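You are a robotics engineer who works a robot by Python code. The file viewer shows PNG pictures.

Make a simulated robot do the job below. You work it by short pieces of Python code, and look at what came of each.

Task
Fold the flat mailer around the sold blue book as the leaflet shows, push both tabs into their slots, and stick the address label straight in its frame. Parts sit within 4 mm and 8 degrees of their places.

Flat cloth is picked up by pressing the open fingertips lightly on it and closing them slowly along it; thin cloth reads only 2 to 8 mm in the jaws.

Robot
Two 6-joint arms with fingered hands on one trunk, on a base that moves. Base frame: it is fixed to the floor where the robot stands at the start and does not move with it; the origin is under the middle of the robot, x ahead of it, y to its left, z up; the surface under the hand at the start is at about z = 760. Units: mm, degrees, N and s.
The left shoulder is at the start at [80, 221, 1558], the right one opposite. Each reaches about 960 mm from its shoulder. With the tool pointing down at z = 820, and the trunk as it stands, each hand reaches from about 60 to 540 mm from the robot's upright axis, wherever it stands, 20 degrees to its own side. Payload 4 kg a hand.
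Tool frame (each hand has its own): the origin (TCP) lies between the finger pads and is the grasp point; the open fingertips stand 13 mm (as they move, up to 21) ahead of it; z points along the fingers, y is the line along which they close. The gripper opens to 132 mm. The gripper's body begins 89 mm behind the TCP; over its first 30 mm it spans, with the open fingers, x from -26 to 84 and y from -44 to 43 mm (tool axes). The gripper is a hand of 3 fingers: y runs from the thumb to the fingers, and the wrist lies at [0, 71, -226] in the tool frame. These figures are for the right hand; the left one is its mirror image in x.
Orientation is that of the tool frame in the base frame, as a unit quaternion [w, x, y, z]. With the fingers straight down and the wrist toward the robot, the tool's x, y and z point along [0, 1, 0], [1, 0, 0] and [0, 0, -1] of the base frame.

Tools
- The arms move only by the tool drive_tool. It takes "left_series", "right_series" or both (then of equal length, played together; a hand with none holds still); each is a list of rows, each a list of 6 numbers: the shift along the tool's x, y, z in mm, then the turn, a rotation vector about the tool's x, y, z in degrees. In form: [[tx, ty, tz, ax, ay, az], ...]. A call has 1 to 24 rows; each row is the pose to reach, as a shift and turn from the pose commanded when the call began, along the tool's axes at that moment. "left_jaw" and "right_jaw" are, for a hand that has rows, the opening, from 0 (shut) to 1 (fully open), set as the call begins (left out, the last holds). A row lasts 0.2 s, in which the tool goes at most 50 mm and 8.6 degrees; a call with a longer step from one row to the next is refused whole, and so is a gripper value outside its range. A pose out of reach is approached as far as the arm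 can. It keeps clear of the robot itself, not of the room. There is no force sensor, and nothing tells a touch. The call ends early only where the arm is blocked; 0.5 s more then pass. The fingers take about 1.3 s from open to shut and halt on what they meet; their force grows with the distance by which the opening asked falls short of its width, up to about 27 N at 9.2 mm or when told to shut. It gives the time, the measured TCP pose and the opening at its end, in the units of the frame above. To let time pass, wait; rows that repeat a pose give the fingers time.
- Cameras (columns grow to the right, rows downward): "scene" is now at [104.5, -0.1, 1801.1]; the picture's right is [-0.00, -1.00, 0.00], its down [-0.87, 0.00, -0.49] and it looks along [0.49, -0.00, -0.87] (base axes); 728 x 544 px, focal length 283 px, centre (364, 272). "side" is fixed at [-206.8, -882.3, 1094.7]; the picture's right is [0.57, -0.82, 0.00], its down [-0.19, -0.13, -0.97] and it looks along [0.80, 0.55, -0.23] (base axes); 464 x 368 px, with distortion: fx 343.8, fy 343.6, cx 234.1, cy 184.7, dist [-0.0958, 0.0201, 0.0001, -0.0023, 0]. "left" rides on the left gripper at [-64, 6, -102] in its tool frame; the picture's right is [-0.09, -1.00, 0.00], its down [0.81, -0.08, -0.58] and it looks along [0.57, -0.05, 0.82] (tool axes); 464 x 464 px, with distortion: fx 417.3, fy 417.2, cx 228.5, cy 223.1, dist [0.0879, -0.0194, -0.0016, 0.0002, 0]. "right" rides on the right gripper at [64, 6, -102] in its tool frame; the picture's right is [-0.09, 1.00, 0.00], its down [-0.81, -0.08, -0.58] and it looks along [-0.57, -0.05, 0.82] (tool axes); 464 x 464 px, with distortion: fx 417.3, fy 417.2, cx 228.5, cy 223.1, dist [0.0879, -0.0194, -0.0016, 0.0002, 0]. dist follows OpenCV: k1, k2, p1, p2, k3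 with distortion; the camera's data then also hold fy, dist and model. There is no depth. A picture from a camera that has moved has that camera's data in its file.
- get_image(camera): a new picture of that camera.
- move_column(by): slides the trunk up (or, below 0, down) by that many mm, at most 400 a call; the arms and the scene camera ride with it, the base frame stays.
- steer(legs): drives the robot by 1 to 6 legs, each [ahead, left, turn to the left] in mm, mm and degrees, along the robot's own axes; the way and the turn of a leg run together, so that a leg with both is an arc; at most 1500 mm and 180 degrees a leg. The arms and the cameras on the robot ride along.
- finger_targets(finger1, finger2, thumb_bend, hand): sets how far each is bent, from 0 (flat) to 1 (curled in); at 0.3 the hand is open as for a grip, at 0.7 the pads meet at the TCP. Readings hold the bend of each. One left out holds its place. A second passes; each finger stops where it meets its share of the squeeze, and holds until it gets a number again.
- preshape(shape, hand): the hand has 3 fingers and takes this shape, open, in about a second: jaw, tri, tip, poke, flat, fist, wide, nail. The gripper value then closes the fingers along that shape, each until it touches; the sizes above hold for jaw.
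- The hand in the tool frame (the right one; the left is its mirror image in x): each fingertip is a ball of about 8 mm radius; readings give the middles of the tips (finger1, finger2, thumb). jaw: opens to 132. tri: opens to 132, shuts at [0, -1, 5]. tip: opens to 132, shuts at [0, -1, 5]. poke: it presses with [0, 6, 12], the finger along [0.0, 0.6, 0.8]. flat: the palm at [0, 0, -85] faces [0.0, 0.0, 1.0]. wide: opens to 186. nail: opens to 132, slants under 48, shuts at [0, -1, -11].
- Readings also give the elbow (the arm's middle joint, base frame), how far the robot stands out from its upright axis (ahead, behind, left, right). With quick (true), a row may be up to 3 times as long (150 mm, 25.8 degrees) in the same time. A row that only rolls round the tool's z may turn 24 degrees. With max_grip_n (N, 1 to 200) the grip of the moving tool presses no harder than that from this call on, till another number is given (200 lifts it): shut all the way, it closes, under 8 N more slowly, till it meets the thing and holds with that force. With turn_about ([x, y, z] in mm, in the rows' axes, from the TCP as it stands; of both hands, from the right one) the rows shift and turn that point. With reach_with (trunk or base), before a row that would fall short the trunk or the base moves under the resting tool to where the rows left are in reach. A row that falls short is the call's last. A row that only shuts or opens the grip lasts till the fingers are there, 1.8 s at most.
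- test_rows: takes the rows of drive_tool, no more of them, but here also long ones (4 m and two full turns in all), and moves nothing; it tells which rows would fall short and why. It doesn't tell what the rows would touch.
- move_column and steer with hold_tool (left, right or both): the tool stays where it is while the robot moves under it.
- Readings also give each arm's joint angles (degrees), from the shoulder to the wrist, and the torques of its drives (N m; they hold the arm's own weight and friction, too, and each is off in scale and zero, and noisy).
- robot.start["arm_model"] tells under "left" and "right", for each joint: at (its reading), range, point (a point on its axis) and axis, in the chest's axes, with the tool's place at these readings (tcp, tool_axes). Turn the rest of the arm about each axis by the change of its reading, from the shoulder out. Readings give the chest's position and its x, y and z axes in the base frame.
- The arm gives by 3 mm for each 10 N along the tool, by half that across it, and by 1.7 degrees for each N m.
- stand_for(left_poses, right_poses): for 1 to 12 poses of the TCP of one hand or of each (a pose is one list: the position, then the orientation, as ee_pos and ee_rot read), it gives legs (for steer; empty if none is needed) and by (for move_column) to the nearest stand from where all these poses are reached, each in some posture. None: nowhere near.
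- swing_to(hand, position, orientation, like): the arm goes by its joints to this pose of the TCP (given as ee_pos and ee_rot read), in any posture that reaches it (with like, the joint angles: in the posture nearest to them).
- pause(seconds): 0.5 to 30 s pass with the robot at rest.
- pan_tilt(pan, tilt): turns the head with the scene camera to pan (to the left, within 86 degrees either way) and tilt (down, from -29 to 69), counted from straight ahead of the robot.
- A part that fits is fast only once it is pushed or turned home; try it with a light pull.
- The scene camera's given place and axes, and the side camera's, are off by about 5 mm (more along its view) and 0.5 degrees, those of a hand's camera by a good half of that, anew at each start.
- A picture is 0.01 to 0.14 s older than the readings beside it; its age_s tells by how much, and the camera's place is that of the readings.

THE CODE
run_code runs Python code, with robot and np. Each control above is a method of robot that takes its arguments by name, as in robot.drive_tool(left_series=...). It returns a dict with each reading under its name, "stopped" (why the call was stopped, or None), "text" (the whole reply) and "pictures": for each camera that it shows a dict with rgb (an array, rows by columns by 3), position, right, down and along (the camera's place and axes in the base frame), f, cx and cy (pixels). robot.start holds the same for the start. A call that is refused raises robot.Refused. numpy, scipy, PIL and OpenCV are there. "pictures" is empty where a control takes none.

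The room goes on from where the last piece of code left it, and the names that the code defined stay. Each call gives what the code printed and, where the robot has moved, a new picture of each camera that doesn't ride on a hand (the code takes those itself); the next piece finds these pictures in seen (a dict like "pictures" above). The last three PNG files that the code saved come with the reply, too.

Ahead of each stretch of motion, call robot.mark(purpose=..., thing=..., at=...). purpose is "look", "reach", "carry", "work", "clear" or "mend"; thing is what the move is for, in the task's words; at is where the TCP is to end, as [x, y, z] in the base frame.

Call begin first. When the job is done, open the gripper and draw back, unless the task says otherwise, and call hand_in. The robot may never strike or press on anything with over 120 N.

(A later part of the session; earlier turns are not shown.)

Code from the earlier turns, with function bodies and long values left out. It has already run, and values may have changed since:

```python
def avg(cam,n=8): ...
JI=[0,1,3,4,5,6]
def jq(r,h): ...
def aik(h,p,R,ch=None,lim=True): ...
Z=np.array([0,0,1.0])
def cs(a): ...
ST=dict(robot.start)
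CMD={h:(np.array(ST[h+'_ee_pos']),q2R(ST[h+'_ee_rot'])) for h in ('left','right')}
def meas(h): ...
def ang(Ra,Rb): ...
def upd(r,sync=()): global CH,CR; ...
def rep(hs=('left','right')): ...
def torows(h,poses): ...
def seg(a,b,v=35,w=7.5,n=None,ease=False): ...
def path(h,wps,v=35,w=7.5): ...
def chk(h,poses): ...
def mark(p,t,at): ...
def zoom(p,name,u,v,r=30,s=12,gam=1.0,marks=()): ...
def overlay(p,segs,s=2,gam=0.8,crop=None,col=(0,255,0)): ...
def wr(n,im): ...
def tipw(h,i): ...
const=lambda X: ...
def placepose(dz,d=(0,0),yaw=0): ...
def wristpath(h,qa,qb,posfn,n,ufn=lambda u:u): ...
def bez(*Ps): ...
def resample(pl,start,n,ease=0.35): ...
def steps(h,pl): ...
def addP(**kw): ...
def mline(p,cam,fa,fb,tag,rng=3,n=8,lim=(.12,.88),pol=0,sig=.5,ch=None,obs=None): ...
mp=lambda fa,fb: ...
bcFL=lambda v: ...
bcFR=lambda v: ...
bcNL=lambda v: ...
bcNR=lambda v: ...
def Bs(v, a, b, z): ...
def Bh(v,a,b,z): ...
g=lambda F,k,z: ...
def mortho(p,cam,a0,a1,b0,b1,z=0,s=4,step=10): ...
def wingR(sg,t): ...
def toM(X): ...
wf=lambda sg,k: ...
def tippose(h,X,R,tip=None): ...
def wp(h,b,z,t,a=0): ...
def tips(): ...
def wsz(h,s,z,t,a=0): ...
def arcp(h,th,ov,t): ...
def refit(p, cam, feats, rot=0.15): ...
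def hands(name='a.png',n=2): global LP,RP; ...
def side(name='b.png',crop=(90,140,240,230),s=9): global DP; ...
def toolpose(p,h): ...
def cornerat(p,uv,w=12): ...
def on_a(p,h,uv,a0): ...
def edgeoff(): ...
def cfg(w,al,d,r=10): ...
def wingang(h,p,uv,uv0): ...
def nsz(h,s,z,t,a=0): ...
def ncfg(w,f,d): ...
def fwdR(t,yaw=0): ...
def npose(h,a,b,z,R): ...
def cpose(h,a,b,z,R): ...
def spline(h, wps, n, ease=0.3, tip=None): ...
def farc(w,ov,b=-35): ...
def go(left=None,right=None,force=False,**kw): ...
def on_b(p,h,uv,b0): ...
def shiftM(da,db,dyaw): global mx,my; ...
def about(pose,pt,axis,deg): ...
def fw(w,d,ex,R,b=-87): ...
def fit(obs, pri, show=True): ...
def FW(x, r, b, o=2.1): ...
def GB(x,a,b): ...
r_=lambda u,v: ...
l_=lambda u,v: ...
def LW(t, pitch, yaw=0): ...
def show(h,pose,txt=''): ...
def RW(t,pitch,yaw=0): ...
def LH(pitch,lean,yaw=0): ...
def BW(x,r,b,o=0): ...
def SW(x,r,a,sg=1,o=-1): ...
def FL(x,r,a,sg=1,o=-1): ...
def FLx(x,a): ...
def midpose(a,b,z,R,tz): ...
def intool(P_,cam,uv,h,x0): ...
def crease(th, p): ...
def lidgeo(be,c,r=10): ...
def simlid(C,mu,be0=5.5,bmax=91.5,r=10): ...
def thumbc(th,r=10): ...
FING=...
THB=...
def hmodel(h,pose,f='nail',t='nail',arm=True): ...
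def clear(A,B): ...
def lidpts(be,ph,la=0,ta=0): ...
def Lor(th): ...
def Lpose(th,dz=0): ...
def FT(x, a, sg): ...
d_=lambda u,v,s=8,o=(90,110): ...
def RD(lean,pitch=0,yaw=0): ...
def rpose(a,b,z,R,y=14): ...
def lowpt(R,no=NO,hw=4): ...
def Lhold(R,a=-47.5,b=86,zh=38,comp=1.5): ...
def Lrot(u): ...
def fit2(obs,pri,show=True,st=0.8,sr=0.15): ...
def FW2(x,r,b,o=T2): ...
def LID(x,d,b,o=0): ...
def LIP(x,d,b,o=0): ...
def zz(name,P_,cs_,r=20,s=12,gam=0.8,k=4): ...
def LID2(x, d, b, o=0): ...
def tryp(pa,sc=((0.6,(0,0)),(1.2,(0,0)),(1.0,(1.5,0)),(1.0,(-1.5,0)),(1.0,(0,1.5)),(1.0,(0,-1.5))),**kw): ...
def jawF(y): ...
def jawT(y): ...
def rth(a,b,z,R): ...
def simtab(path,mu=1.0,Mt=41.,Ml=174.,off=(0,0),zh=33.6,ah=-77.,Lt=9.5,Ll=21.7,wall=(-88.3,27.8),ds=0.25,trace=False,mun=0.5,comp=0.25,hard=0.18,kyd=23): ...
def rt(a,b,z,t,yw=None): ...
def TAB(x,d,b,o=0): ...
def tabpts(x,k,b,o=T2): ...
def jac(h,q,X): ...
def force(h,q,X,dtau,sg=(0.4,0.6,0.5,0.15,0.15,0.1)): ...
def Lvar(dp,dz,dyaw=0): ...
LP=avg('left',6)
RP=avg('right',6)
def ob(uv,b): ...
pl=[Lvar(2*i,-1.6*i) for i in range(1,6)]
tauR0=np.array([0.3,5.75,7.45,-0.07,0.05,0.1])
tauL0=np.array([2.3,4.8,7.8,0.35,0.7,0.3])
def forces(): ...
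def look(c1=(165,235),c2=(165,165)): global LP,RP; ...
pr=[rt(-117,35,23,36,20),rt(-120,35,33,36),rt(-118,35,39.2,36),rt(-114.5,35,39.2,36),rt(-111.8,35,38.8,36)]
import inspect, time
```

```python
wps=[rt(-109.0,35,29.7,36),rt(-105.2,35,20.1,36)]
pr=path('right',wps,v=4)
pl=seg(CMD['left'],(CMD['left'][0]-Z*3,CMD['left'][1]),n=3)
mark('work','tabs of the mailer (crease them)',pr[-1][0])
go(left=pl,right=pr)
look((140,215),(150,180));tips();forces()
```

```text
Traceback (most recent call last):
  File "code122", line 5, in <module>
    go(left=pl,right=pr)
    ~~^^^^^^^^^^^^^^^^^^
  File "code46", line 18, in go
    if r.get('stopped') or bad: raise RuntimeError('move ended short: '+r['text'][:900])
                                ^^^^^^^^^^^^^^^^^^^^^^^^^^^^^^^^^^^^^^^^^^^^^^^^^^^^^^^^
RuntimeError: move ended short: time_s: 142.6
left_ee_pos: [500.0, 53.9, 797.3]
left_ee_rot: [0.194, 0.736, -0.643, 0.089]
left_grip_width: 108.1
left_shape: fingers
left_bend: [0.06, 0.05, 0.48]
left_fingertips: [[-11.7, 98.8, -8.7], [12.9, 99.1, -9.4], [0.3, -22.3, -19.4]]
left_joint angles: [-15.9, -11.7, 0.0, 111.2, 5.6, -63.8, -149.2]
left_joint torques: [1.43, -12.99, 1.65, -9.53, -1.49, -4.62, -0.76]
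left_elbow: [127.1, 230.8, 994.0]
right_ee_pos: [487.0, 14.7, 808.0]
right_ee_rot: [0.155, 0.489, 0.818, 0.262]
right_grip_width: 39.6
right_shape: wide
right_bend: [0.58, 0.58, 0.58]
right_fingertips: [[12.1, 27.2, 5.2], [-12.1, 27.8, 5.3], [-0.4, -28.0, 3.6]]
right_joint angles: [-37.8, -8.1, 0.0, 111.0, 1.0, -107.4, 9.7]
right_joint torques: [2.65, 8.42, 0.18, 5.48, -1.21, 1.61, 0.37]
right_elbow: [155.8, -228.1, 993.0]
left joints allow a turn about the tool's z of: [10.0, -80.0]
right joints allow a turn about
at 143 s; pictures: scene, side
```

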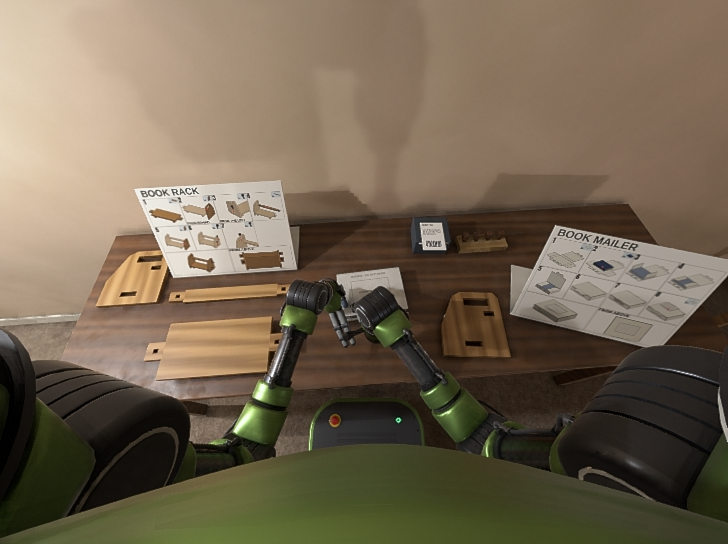

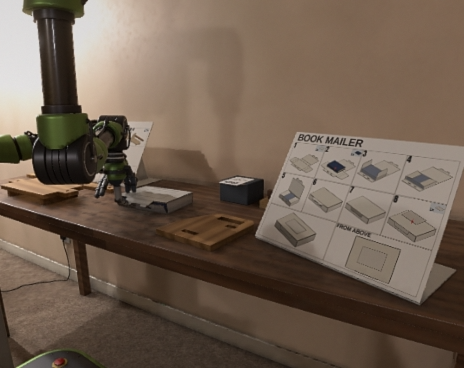

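```python
def go(left=None,right=None,force=False,tol=32,**kw):
    n=max(len(left or []),len(right or []));L={'left':left,'right':right}
    for h in L:
        if L[h]: L[h]=list(L[h])+[L[h][-1]]*(n-len(L[h]))
    t=robot.test_rows(**{h+'_series':torows(h,L[h][:24]) for h in L if L[h]})['text']
    if 'fall short' in t and not force: raise RuntimeError(t)
    for i in range(0,n,24):
        a=dict(kw) if i==0 else {}
        for h in L:
            if L[h]: a[h+'_series']=torows(h,L[h][i:i+24])
        r=upd(robot.drive_tool(**a));bad=False
        for h in L:
            if L[h]:
                CMD[h]=L[h][i:i+24][-1]
                if np.linalg.norm(meas(h)[0]-CMD[h][0])>tol or ang(meas(h)[1],CMD[h][1])>8: bad=True
        if r.get('stopped') or bad: raise RuntimeError('move ended short: '+r['text'][:900])
    return r
print(ST.get('stopped'))
look((150,210),(150,180));tips();forces();rep()
```

```text
None
left tips in mailer frame (z over board) [[-169.2, 96.3, 54.6], [-168.5, 73.8, 64.6], [-47.7, 85.6, 48.2]]
right tips in mailer frame (z over board) [[-71.7, 62.2, 56.5], [-62.6, 39.8, 56.7], [-110.3, 34.3, 25.8]]
force on the hand (a,b,z) [-10.1   0.2   8.3] resid [ 0.42  0.85 -0.42  0.09 -0.1  -0.  ]
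force on the hand (a,b,z) [ 9.6 -4.1 35.2] resid [-0.26  1.71 -0.45 -0.1  -0.27  0.06]
left t 142.6 p [500.   53.9 797.3] err [ 6.93 -1.35 19.3 ] ang 3.0 w 108.1 q [ -15.9  -11.7  111.2    5.6  -63.8 -149.2] 
   tau [  1.43 -12.99  -9.53  -1.49  -4.62  -0.76] bend [0.06, 0.05, 0.48] tips [[-11.7, 98.8, -8.7], [12.9, 99.1, -9.4], [0.3, -22.3, -19.4]]
right t 142.6 p [487.   14.7 808. ] err [-4.95 -0.94  4.64] ang 0.6 w 39.6 q [ -37.8   -8.1  111.     1.  -107.4    9.7] 
   tau [ 2.65  8.42  5.48 -1.21  1.61  0.37] bend [0.58, 0.58, 0.58] tips [[12.1, 27.2, 5.2], [-12.1, 27.8, 5.3], [-0.4, -28.0, 3.6]]
at 143 s; pictures: a.png, b.png
```

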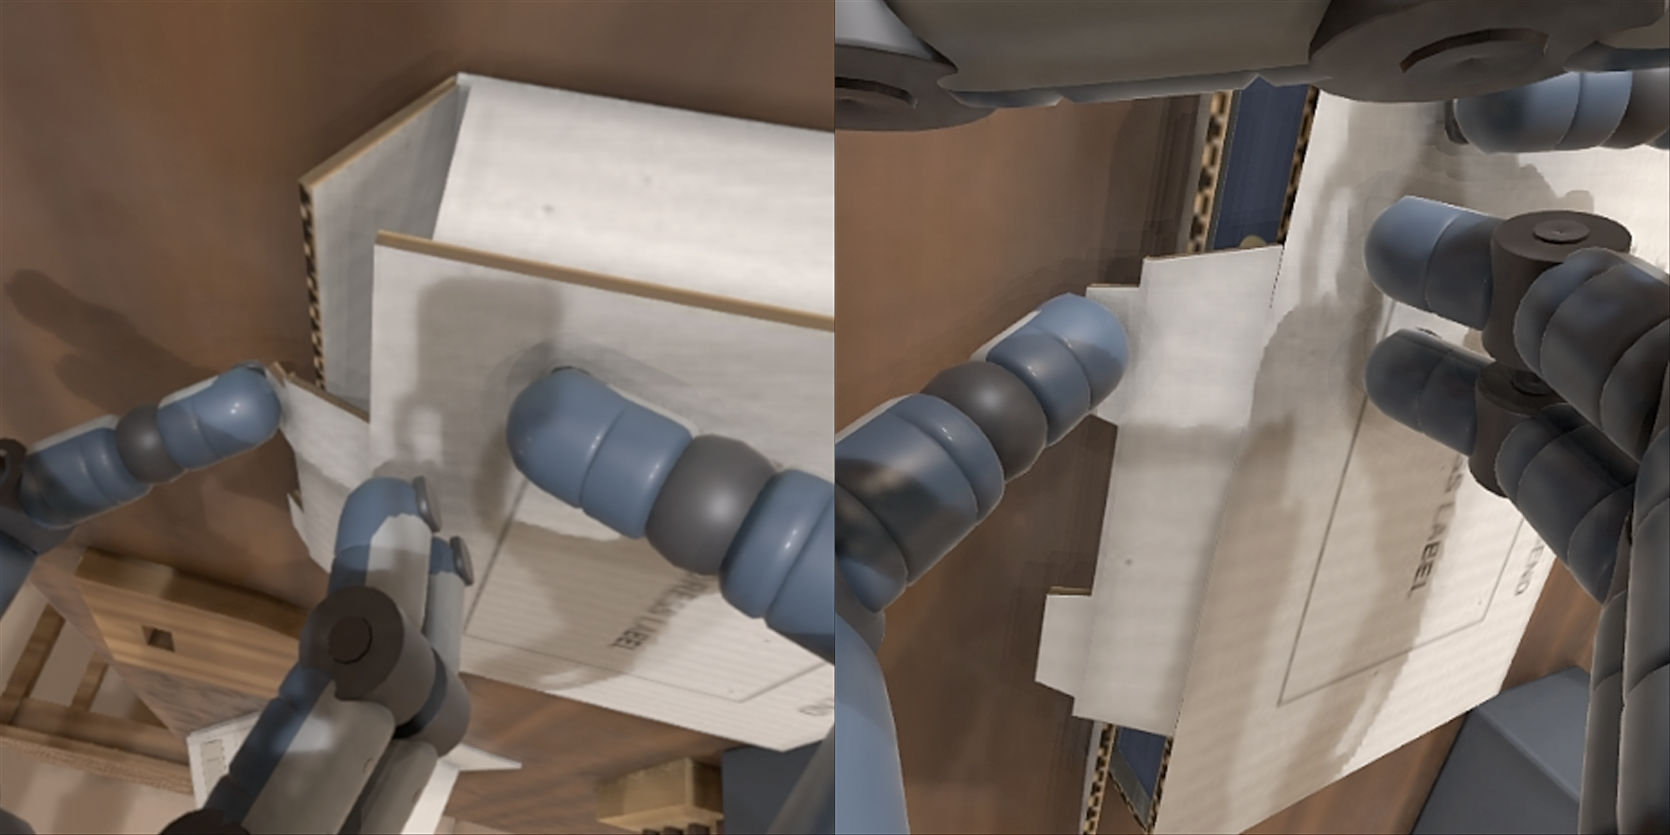

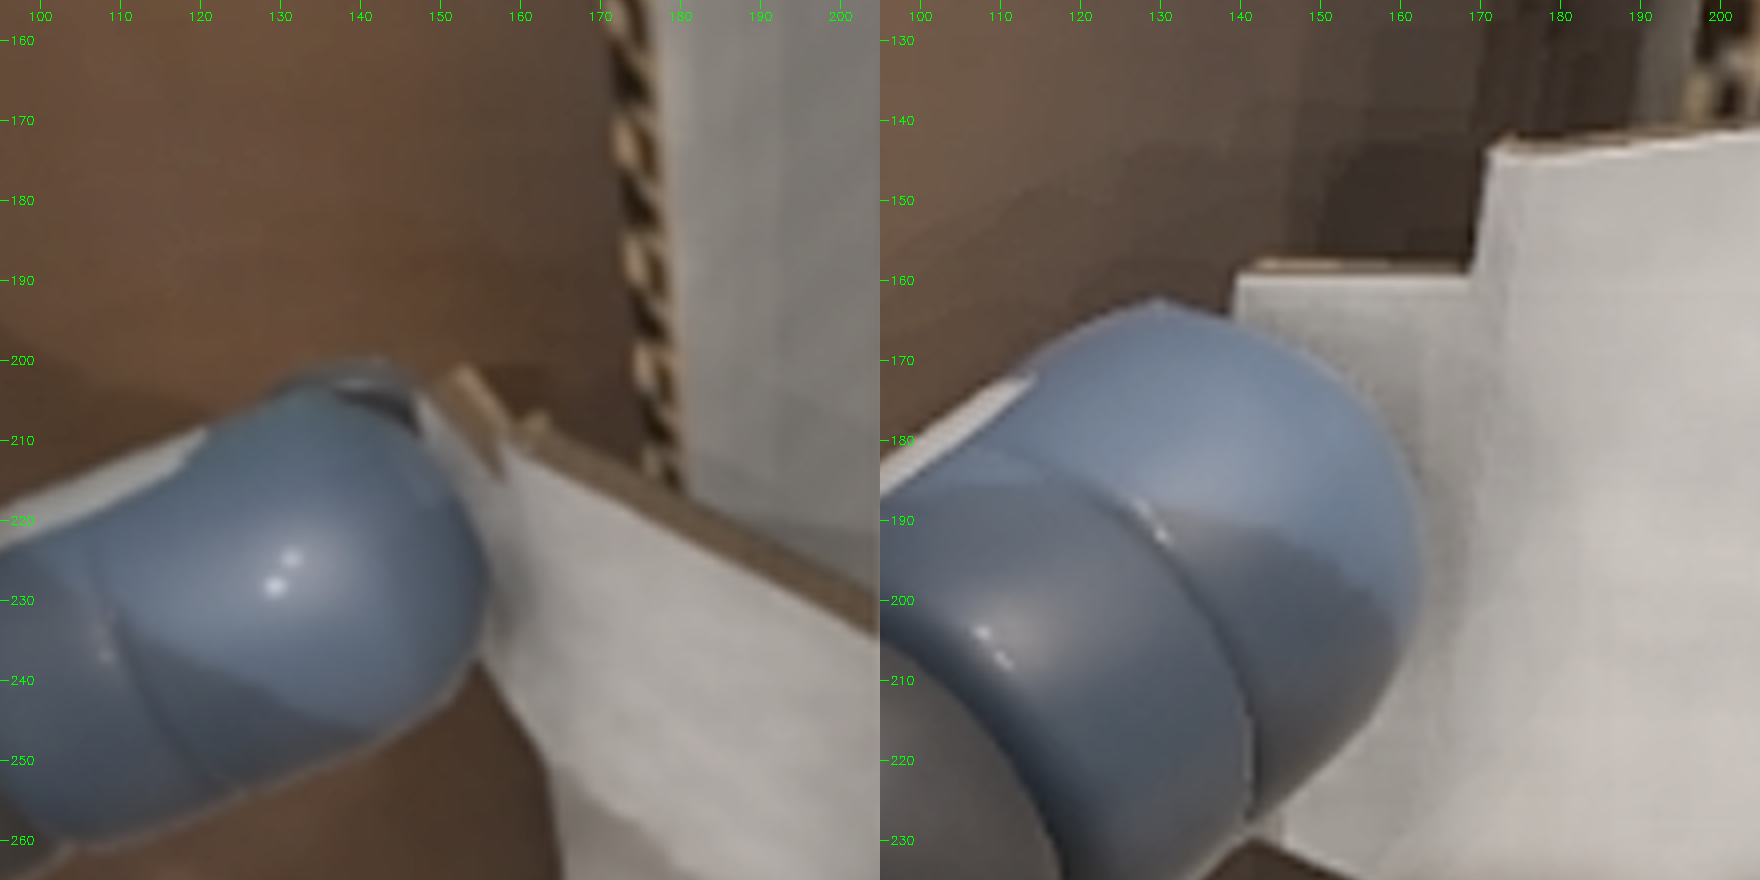

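```python
def prof(tip,root,lipc,hinge):
    T=on_b(LP,'left',tip,43.1)[[0,2]];R0=on_b(LP,'left',root,45.4)[[0,2]];C=on_b(LP,'left',lipc,50.5)[[0,2]];H=on_b(LP,'left',hinge,56.2)[[0,2]]
    an=lambda p,q:np.degrees(np.arctan2(p[1]-q[1],p[0]-q[0]))
    print('tip',T.round(1),'root',R0.round(1),'lip corner',C.round(1),'hinge',H.round(1),'lip %.0f len %.1f'%(an(H,C),np.linalg.norm(H-C)),'tab abs %.0f len %.1f'%(an(R0,T),np.linalg.norm(R0-T)))
prof((147.3,204.3),(158,215.5),(160.5,211),(205.5,235))
print(ob((133.5,226.5),35), 'wall top', ob((168,101),104.4), 'lid corner',ob((209,137),105.5))
wr('b.png',np.hstack([zoom(LP,None,160,215,28,16,0.8),zoom(LP,None,195,225,28,16,0.8)]))
```

```text
tip [-105.   20.] root [-98.8  25.4] lip corner [-97.1  26.4] hinge [-78.   35.8] lip 26 len 21.3 tab abs 42 len 8.2
[-109.5   26.4] wall top [-90.4  27.4] lid corner [-77.3  37.7]
at 143 s; pictures: b.png
```

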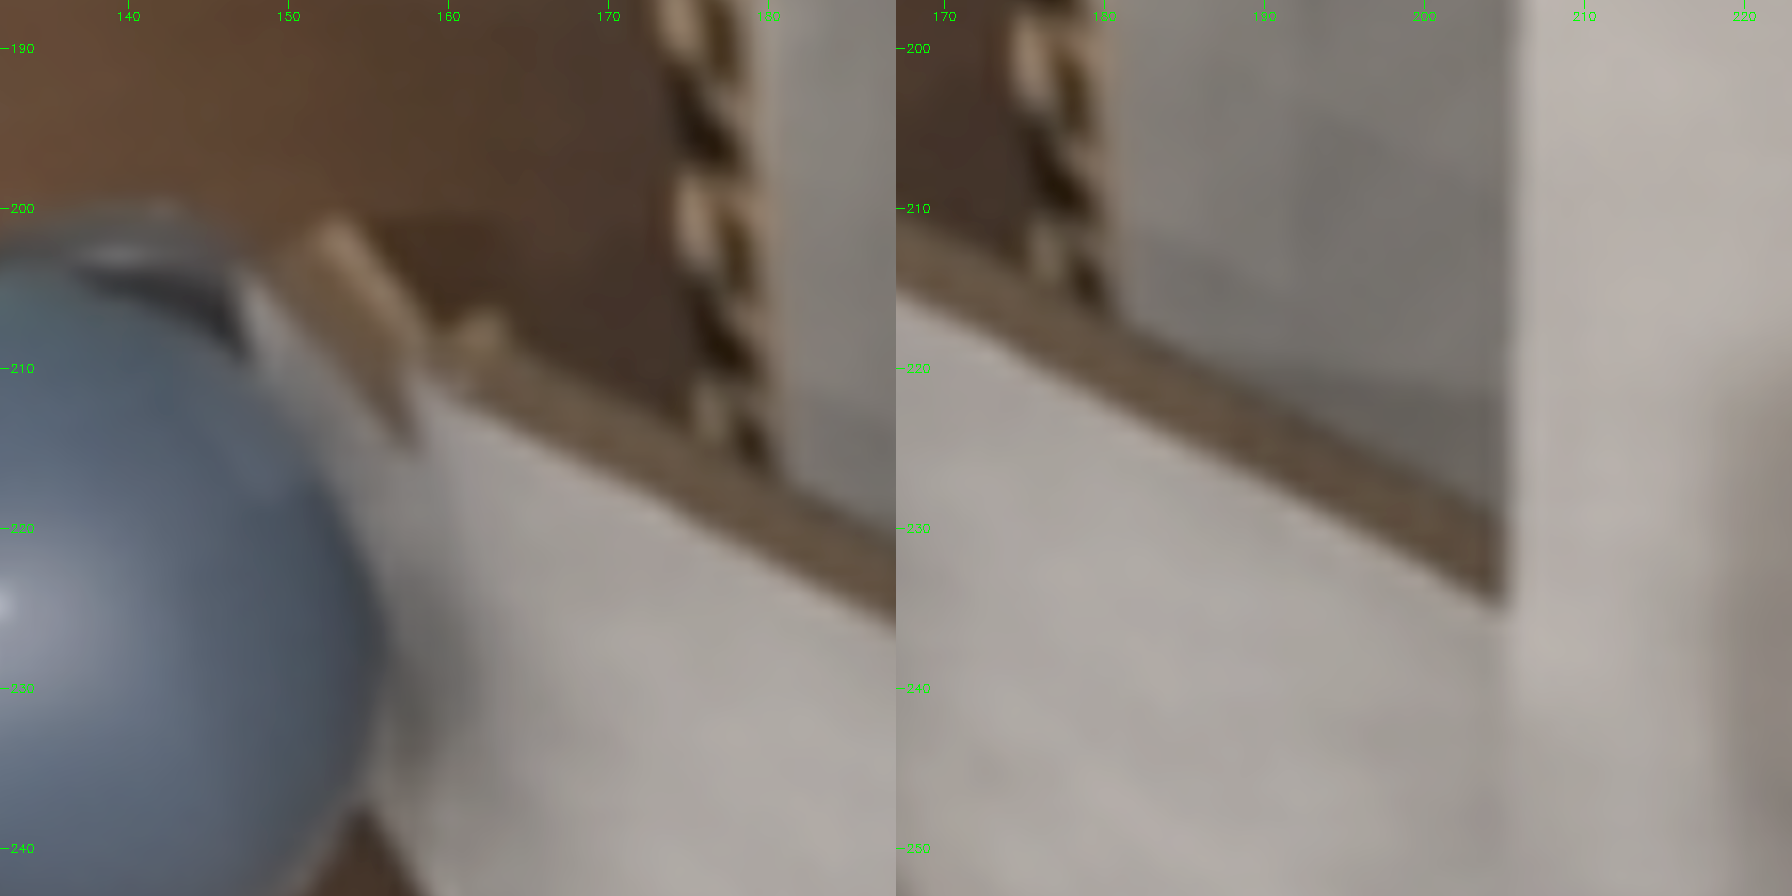

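```python
pr=path('right',[rt(-100.2,35,15.6,36)],v=3)
mark('work','tabs of the mailer (crease them)',pr[-1][0])
go(right=pr)
look((160,205),(150,180));tips();forces()
```

```text
left tips in mailer frame (z over board) [[-169.5, 96.3, 54.7], [-168.8, 73.9, 64.7], [-46.4, 85.3, 47.3]]
right tips in mailer frame (z over board) [[-67.0, 61.9, 53.2], [-57.9, 39.5, 53.3], [-106.9, 34.3, 21.6]]
force on the hand (a,b,z) [-13.3   0.6  13.6] resid [ 0.12  1.26 -0.65  0.04 -0.14  0.03]
force on the hand (a,b,z) [10.  -4.6 33.8] resid [-0.71  1.77 -0.3  -0.2  -0.27  0.03]
at 144 s; pictures: scene, side, a.png, b.png
```

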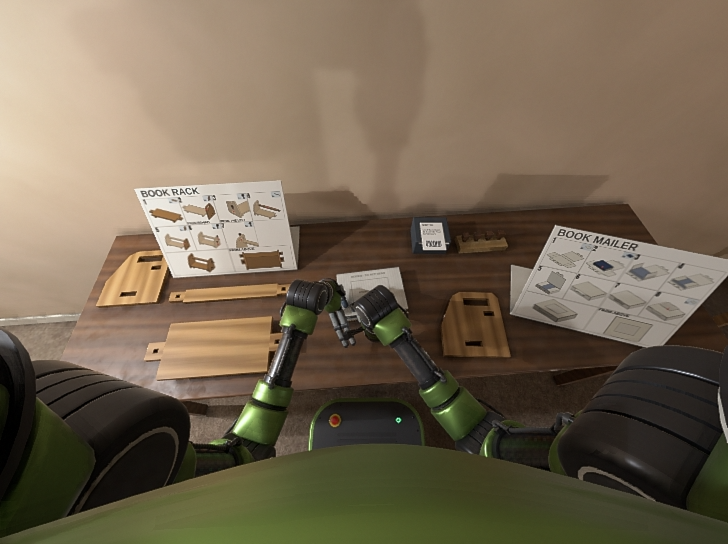

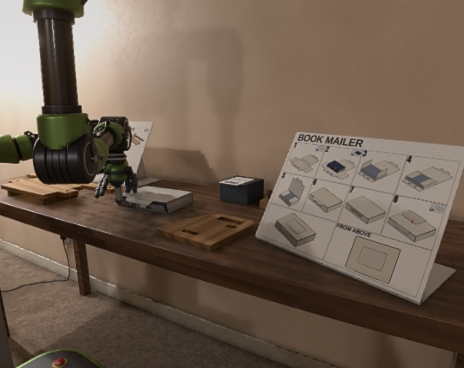

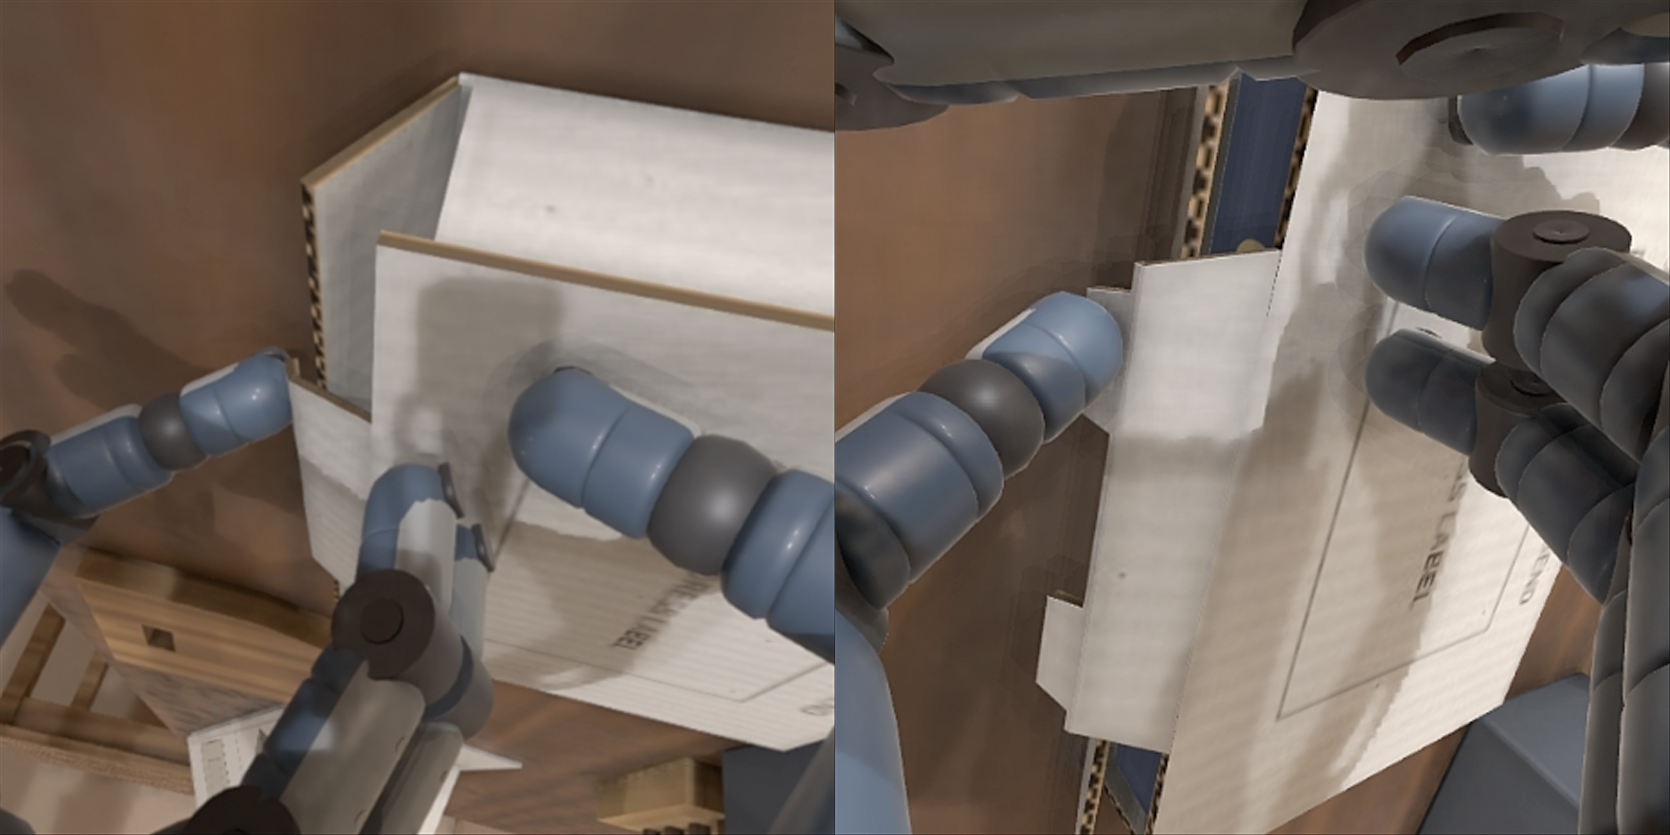

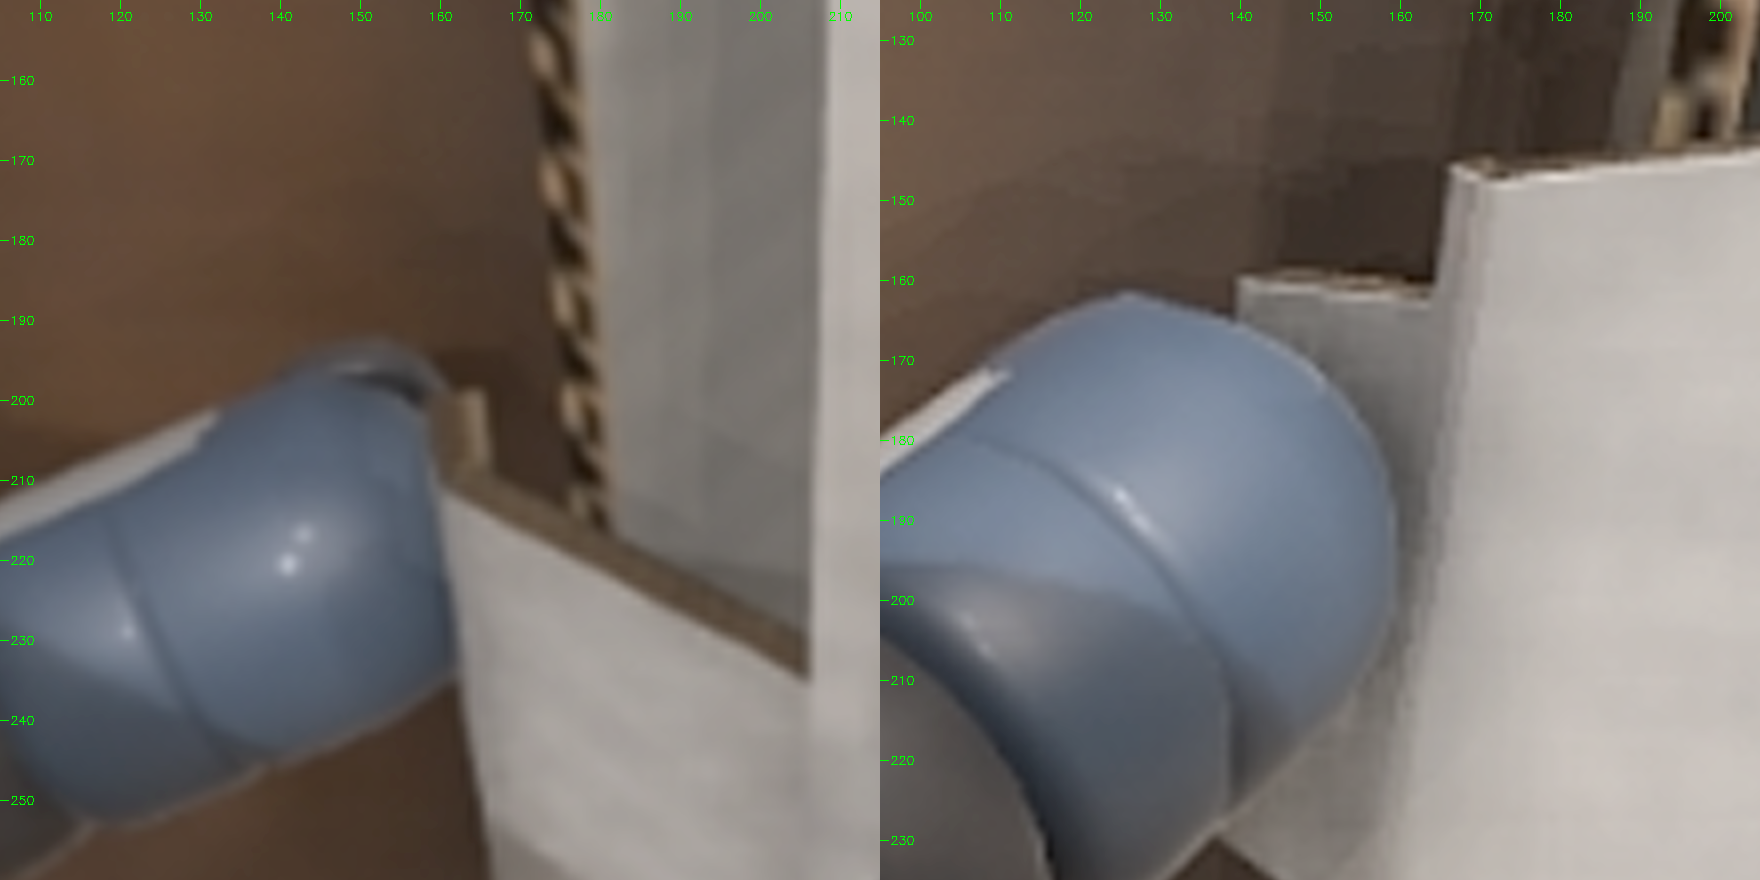

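```python
prof((158.3,199.5),(160,213),(160.2,211),(206,235))
print('inner tip',ob((165,199),43.1),'ball',ob((144.5,218.5),35),'wall top', ob((169,101),104.4), 'lid corner',ob((210,137),105.5))
```

```text
tip [-101.8   16.7] root [-98.7  24.1] lip corner [-97.6  26.4] hinge [-78.2  35.8] lip 26 len 21.5 tab abs 67 len 8.0
inner tip [-99.3  15.8] ball [-106.8   21.8] wall top [-90.5  27.3] lid corner [-77.4  37.7]
at 144 s; pictures: none, as the robot has not moved
```

```python
np.set_printoptions(precision=1,suppress=True,linewidth=170)
p0=ob((144.5,218.5),35);p1=ob((92,240),43);print(p0,p1,np.degrees(np.arctan2(p0[0]-p1[0],p1[1]-p0[1])))
for uv in [(160,198),(155,193.5),(150,192.5),(143,194.5)]: print(ob(uv,35)-p0)
H0=[(-116,44,30),(-111.8,38.8,30),(-109,29.7,30),(-105.2,20.1,30),(-100.2,15.6,30)]
for mu_,Mt in ((0.6,130),(1.0,130),(0.8,150)):
    K2=dict(mu=mu_,Mt=Mt,Ml=190,zh=35.0,ah=-77.5,Lt=10.7,Ll=21.3,wall=(-89.6,27.0),comp=0.47,mun=0.5)
    t0=time.time();print(mu_,Mt);print(simtab(H0,**K2),time.time()-t0)
```

```text
[-106.8   21.8] [-119.8   40. ] 35.53767779197438
[  3.1 -11.4]
[  0.4 -13.1]
[ -1.7 -13.1]
[ -4.2 -11.4]
0.6 130
[[-116.    44.     0.     0.    -0.    -0.     0.     0. ]
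 [-111.8   38.8    6.8    3.2    2.4   -1.5    0.     0. ]
 [-109.    29.7   19.6    9.3    4.2   -4.     0.     0. ]
 [-105.2   20.1   27.    19.9    7.2  -13.2    3.3    0. ]
 [-100.2   15.6   28.4   31.8   14.9  -18.8    4.4    7.2]] 0.19323420524597168
1.0 130
[[-116.    44.     0.     0.    -0.    -0.     0.     0. ]
 [-111.8   38.8    5.5    2.4    6.1   -0.9    0.     0. ]
 [-109.    29.7   18.8    9.6    7.9   -2.3    0.     0. ]
 [-105.2   20.1   26.8   22.3    9.6   -9.8    3.1    0. ]
 [-100.2   15.6   27.9   38.8   15.8  -14.5    4.1   13. ]] 0.19211792945861816
0.8 150
[[-116.    44.     0.     0.    -0.    -0.     0.     0. ]
 [-111.8   38.8    6.6    2.6    3.5   -1.4    0.     0. ]
 [-109.    29.7   19.7    8.3    5.3   -3.6    0.     0. ]
 [-105.2   20.1   27.    18.9    8.1  -12.6    3.3    0. ]
 [-100.2   15.6   28.5   29.9   15.7  -18.     4.5    5.7]] 0.19719743728637695
at 144 s; pictures: none, as the robot has not moved
```

```python
print(FING,THB)
K2=dict(mu=1.0,Mt=128,Ml=190,zh=35.0,ah=-77.5,Lt=10.7,Ll=21.3,wall=(-89.6,27.0),comp=0.47,mun=0.5)
def trial(W,**k):
    o=simtab(H0+W,**dict(K2,**k))[len(H0)-1:];return o
W=[(-97,13.5,38),(-94,13,46),(-91,14.5,54),(-88,18,60),(-86,23,60),(-85,28,60)]
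for mu_ in (0.7,1.0): print(trial(W,mu=mu_))
for t in (36,45,55,60,66,72): 
    ps=rt(-92,36,14,t);print(t,aik('right',ps[0],ps[1],None,False)[:1])
```

```text
{'nail': [(28, -92), (64, -53), (51, -22), (31, -11.5)], 'wide': [(28, -92), (75, -67), (92, -33), (100, -11)], 'jaw': [(28, -92), (62, -51), (72, -18), (74, 5)], 'shut': [(28, -92), (46, -42), (26, -20), (7, -11)]} {'nail': [(-28, -90), (-66, -55), (-45, -31), (-32, -12)], 'wide': [(-28, -90), (-74, -66), (-90, -36), (-98, -12)], 'jaw': [(-28, -90), (-66, -55), (-74, -20), (-75, 4)], 'shut': [(-28, -90), (-50, -43), (-25, -24), (-8, -13)]}
[[-100.2   15.6   28.3   33.    15.   -18.3    4.4    8.2]
 [ -97.    13.5   28.8   44.2   20.4  -18.5    4.8   17.4]
 [ -94.    13.    28.9   53.6   25.4  -16.2    4.9   25.1]
 [ -91.    14.5   28.6   62.3   30.2  -10.6    4.9   32.2]
 [ -88.    18.    27.9   69.9   35.2   -2.1    4.9   38.4]
 [ -86.    23.    27.    70.9   39.6    6.9    4.9   39.3]
 [ -85.    28.    25.9   70.3   42.4   16.     4.9   39.3]]
[[-100.2   15.6   27.9   39.2   15.7  -14.4    4.    13.3]
 [ -97.    13.5   28.3   50.9   20.3  -14.6    4.4   22.8]
 [ -94.    13.    28.4   60.7   24.6  -12.4    4.5   30.9]
 [ -91.    14.5   28.1   70.1   28.7   -6.9    4.5   38.6]
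 [ -88.    18.    27.4   79.2   33.     1.3    4.5   46.1]
 [ -86.    23.    26.4   82.7   37.    10.5    4.5   49. ]
 [ -85.    28.    25.3   83.9   39.5   19.5    4.5   49.9]]
36 [array([ -36.7,   -6.1,  107.5, -179.2,  105.6, -171.7])]
45 [array([ -37.7,  -11.9,  111. ,  179.4,   94.5, -170.9])]
55 [array([ -39. ,  -17.9,  112.7,  177.5,   80.4, -169.4])]
60 [array([ -39.8,  -20.6,  112.7,  176.2,   72.8, -168.2])]
66 [array([ -40.8,  -23.3,  111.8,  174.2,   63.4, -166.3])]
72 [array([ -41.8,  -25.6,  110.1,  171.5,   53.8, -163.5])]
at 144 s; pictures: none, as the robot has not moved
```

```python
def state(la,ta,Ll=21.3,Lt=10.1,H=np.array([-77.5,35.])):
    K=H-Ll*np.array(cs(la));T=K-Lt*np.array(cs(la+ta));return K,T
def plan(seq,pt0,pl0=5,Mt=128,Ml=190,comp=0.47,H=np.array([-77.5,35.])):
    out=[];pt=pt0;kt=Mt/23;kl=Ml/23;Hh=kt*0.18/0.82
    for la,ta,psi,lk,extra in seq:
        f=kt*(ta-pt)-Hh*pt
        if f>Mt: pt+=(f-Mt)/(kt+Hh)
        M2=kt*(ta-pt);M1=kl*(la-pl0)+extra;K,T=state(la,ta,H=H)
        A=np.array([[-(T-K)[1],(T-K)[0]],[-(T-H)[1],(T-H)[0]]]);F=np.linalg.solve(A,[M2,M1])
        n=np.array([np.sin(np.radians(psi)),-np.cos(np.radians(psi))]);c=T-9.85*n
        out.append((*(c+comp*F),lk));print((la,ta),'ball',c,'F',F,'dir %.0f psi %d phi %d'%(90+np.degrees(np.arctan2(F[1],F[0])),psi,la+ta),'cmd',c+comp*F,'rest %.0f'%pt)
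    return out
WA=[(-97,13.5,30),(-94.5,12.5,30)]
S=plan([(7,30,112,30,0),(17,42,112,30,0),(26,54,112,30,30),(27,72,117,35,100),(27,92,127,45,80),(24,110,135,53,0),(17,126,141,59,0),(9,142,146,64,0)],30)
W=WA+[(-104,12.5,30),(-113,15,30),(-117,20,30)]+S
for mu_ in (0.6,1.0): print(trial(W,mu=mu_))
```

```text
(7, 30) ball [-115.8   22.6] F [-1.2 -0.9] dir -53 psi 112 phi 37 cmd [-116.4   22.2] rest 30
(17, 42) ball [-112.2   16.4] F [8.3 0.9] dir 97 psi 112 phi 59 cmd [-108.3   16.9] rest 30
(26, 54) ball [-107.5   12. ] F [14.   3.2] dir 103 psi 112 phi 80 cmd [-101.    13.5] rest 30
(27, 72) ball [-103.7   10.9] F [17.2  3.3] dir 101 psi 117 phi 99 cmd [-95.6  12.4] rest 40
(27, 92) ball [-99.4  10.6] F [18.9  6.2] dir 108 psi 127 phi 119 cmd [-90.6  13.5] rest 57
(24, 110) ball [-96.9  12.1] F [18.7 11.3] dir 121 psi 135 phi 134 cmd [-88.1  17.4] rest 71
(17, 126) ball [-96.  15.] F [20.9 12.9] dir 122 psi 141 phi 143 cmd [-86.2  21.1] rest 84
(9, 142) ball [-95.2  18.6] F [25.  14.1] dir 120 psi 146 phi 151 cmd [-83.5  25.2] rest 98
[[-100.2   15.6   28.4   32.2   14.8  -18.8    4.4    7.5]
 [ -97.    13.5   29.1   38.6   20.1  -21.4    5.    12.8]
 [ -94.5   12.5   29.6   42.4   24.5  -22.6    5.4   15.9]
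 [-104.    12.5   26.5   45.1   11.2   -5.8    5.4   21.3]
 [-113.    15.     5.4   21.3    0.    -0.     5.4   21.3]
 [-117.    20.     5.4   21.3    0.    -0.     5.4   21.3]
 [-116.4   22.2    5.4   21.3    0.    -0.     5.4   21.3]
 [-108.3   16.9    5.4   21.3    0.    -0.     5.4   21.3]
 [-101.    13.5    5.4   21.3    0.    -0.     5.4   21.3]
 [ -95.6   12.4    5.4   21.3    0.    -0.     5.4   21.3]
 [ -90.6   13.5    5.4   21.3    0.    -0.     5.4   21.3]
 [ -88.1   17.4    5.4   21.3    0.    -0.     5.4   21.3]
 [ -86.2   21.1    5.4   21.3    0.    -0.     5.4   21.3]
 [ -83.5   25.2    4.5   21.3    0.6    1.3    5.4   21.3]]
[[-100.2   15.6   27.9   39.2   15.7  -14.4    4.    13.3]
 [ -97.    13.5   28.6   46.8   20.4  -17.     4.6   19.5]
 [ -94.5   12.5   29.1   51.4   24.5  -18.1    5.    23.3]
 [-104.    12.5   27.6   44.9    8.4  -16.2    5.    23.3]
 [-113.    15.     5.    23.3    0.    -0.     5.    23.3]
 [-117.    20.     5.    23.3    0.    -0.     5.    23.3]
 [-116.4   22.2    5.    23.3    0.    -0.     5.    23.3]
 [-108.3   16.9    5.    23.3    0.    -0.     5.    23.3]
 [-101.    13.5    5.    23.3    0.    -0.     5.    23.3]
 [ -95.6   12.4    5.    23.3    0.    -0.     5.    23.3]
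 [ -90.6   13.5    5.    23.3    0.    -0.     5.    23.3]
 [ -88.1   17.4    5.    23.3    0.    -0.     5.    23.3]
 [ -86.2   21.1    5.    23.3    0.    -0.     5.    23.3]
 [ -83.5   25.2    4.2   23.3    0.7    1.2    5.    23.3]]
at 144 s; pictures: none, as the robot has not moved
```

```python
WA=[(-97,14.5,30),(-93.5,15,30),(-103,17,30),(-112,21,30),(-118.5,24.5,30)]
S=plan([(6,29,98,30,0),(15,41,99,31,0),(24,53,102,34,0),(26,72,108,40,40),(24,92,115,47,0),(17,110,122,54,0),(7,126,127,59,0),(-5,142,131,63,0)],29)
W=WA+S
for mu_,off in ((0.6,(0,0)),(1.0,(0,0)),(1.0,(0,0.8)),(1.0,(0,-0.8))): print(mu_,off);print(trial(W,mu=mu_,off=off))
```

```text
(6, 29) ball [-116.7   25.6] F [-0.7 -0.5] dir -55 psi 98 phi 35 cmd [-117.    25.4] rest 29
(15, 41) ball [-113.5   19.6] F [9.1 1.7] dir 100 psi 99 phi 56 cmd [-109.2   20.4] rest 29
(24, 53) ball [-108.9   14.4] F [14.8  5.4] dir 110 psi 102 phi 77 cmd [-101.9   17. ] rest 29
(26, 72) ball [-104.6   12.6] F [16.8  6.3] dir 111 psi 108 phi 98 cmd [-96.7  15.6] rest 40
(24, 92) ball [-101.5   13.1] F [17.   9.6] dir 120 psi 115 phi 116 cmd [-93.5  17.6] rest 57
(17, 110) ball [-100.1   15.5] F [18.2 11.3] dir 122 psi 122 phi 127 cmd [-91.6  20.8] rest 71
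(7, 126) ball [-99.6  19.1] F [19.6 12.6] dir 123 psi 127 phi 133 cmd [-90.4  25. ] rest 84
(-5, 142) ball [-98.8  23.5] F [21.2 13.7] dir 123 psi 131 phi 137 cmd [-88.8  29.9] rest 98
0.6 (0, 0)
[[-100.2   15.6   28.4   32.2   14.8  -18.8    4.4    7.5]
 [ -97.    14.5   28.9   37.5   20.3  -19.8    4.9   11.9]
 [ -93.5   15.    29.2   40.8   26.8  -18.3    5.1   14.6]
 [-103.    17.    27.6   33.3    9.5  -16.4    5.1   14.6]
 [-112.    21.    22.6   23.5    3.    -3.6    5.1   14.6]
 [-118.5   24.5    5.1   14.6    0.    -0.     5.1   14.6]
 [-117.    25.4    5.1   14.6    0.1    0.     5.1   14.6]
 [-109.2   20.4    4.5   14.4    0.1    0.2    5.1   14.6]
 [-101.9   17.     4.8   14.5    0.1    0.1    5.1   14.6]
 [ -96.7   15.6    5.1   14.6    0.     0.     5.1   14.6]
 [ -93.5   17.6    5.1   14.6    0.     0.     5.1   14.6]
 [ -91.6   20.8    5.1   14.6    0.     0.     5.1   14.6]
 [ -90.4   25.     1.8   14.2    0.3    1.2    5.1   14.6]
 [ -88.8   29.9   -5.3   14.6    2.3    7.4    5.1   14.6]]
1.0 (0, 0)
[[-100.2   15.6   27.9   39.2   15.7  -14.4    4.    13.3]
 [ -97.    14.5   28.4   45.9   20.7  -15.3    4.5   18.8]
 [ -93.5   15.    28.7   50.9   26.8  -13.7    4.7   22.9]
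 [-103.    17.    27.    41.    10.2  -12.1    4.7   22.9]
 [-112.    21.    21.    30.5    1.8   -4.     4.7   22.9]
 [-118.5   24.5    4.7   22.9    0.    -0.     4.7   22.9]
 [-117.    25.4    4.7   22.9    0.    -0.     4.7   22.9]
 [-109.2   20.4   12.6   34.3   10.4    2.2    4.7   22.9]
 [-101.9   17.    20.3   46.7   16.8    6.4    4.7   22.9]
 [ -96.7   15.6   21.7   70.1   16.9    8.5    4.7   38.6]
 [ -93.5   17.6   16.3   92.8   16.8    9.9    4.7   57.2]
 [ -91.6   20.8    8.6  108.7   17.3   11.3    4.7   70.3]
 [ -90.4   25.    -1.6  122.1   17.7   12.7    4.7   81.3]
 [ -88.8   29.9  -12.9  135.9   18.    14.5    4.7   92.6]]
1.0 (0, 0.8)
[[-100.2   16.4   28.    34.8   15.6  -15.3    4.1    9.7]
 [ -97.    15.3   28.5   41.    20.8  -16.2    4.5   14.8]
 [ -93.5   15.8   28.8   45.3   27.1  -14.6    4.7   18.3]
 [-103.    17.8   27.1   36.4   10.1  -12.9    4.7   18.3]
 [-112.    21.8   22.1   26.2    1.4   -4.4    4.7   18.3]
 [-118.5   25.3    4.8   18.3    0.    -0.     4.7   18.3]
 [-117.    26.2    4.5   18.4    0.6    0.2    4.7   18.3]
 [-109.2   21.2   12.4   29.4   11.6    2.5    4.7   18.3]
 [-101.9   17.8   19.8   42.2   18.4    7.     4.7   18.3]
 [ -96.7   16.4   19.5   72.9   17.     8.8    4.7   40.9]
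 [ -93.5   18.4   14.2   95.1   16.9   10.2    4.7   59.1]
 [ -91.6   21.6    6.5  110.6   17.3   11.5    4.7   71.8]
 [ -90.4   25.8   -3.8  123.3   17.7   12.9    4.7   82.2]
 [ -88.8   30.7  -15.1  136.4   17.9   14.9    4.7   93. ]]
1.0 (0, -0.8)
[[-100.2   14.8   28.    41.6   15.6  -14.7    4.1   15.3]
 [ -97.    13.7   28.5   48.4   20.5  -15.7    4.5   20.8]
 [ -93.5   14.2   28.7   53.6   26.5  -14.     4.7   25.1]
 [-103.    16.2   27.1   43.4   10.1  -12.4    4.7   25.1]
 [-112.    20.2   20.5   32.6    2.1   -3.6    4.7   25.1]
 [-118.5   23.7    4.7   25.1    0.    -0.     4.7   25.1]
 [-117.    24.6    4.7   25.1    0.    -0.     4.7   25.1]
 [-109.2   19.6   12.3   36.1    9.5    2.     4.7   25.1]
 [-101.9   16.2   20.    48.3   15.8    5.9    4.7   25.1]
 [ -96.7   14.8   22.2   67.3   16.8    8.3    4.7   36.3]
 [ -93.5   16.8   16.7   90.1   16.7    9.7    4.7   55. ]
 [ -91.6   20.     9.   105.8   17.    11.1    4.7   67.9]
 [ -90.4   24.2   -1.1  119.1   17.5   12.5    4.7   78.8]
 [ -88.8   29.1  -12.3  132.9   17.7   14.4    4.7   90.1]]
at 144 s; pictures: none, as the robot has not moved
```

```python
wps=[rt(-97,35,13.6,36),rt(-95,35,13,36)]
pr=path('right',wps,v=2.5)
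pr+=seg(pr[-1],rt(-104,35,16.5,36),n=2)+seg(rt(-104,35,16.5,36),rt(-112,34,21,36),n=2)+seg(rt(-112,34,21,36),rt(-118.5,33,25.8,36),n=2)
mark('work','tabs of the mailer (crease them)',pr[-1][0])
go(right=pr)
look((135,215),(165,180));tips();forces()
```

```text
left tips in mailer frame (z over board) [[-168.1, 95.6, 53.7], [-167.3, 73.1, 63.7], [-47.0, 85.7, 47.9]]
right tips in mailer frame (z over board) [[-80.9, 62.6, 58.7], [-71.7, 40.1, 59.0], [-120.2, 35.0, 26.5]]
force on the hand (a,b,z) [ 0.4 -0.4 -0.4] resid [-0.3  0.4 -0.2 -0.1 -0.   0. ]
force on the hand (a,b,z) [ 8.8 -4.9 33.9] resid [-0.4  1.6 -0.4 -0.1 -0.2  0. ]
at 147 s; pictures: scene, side, a.png, b.png
```

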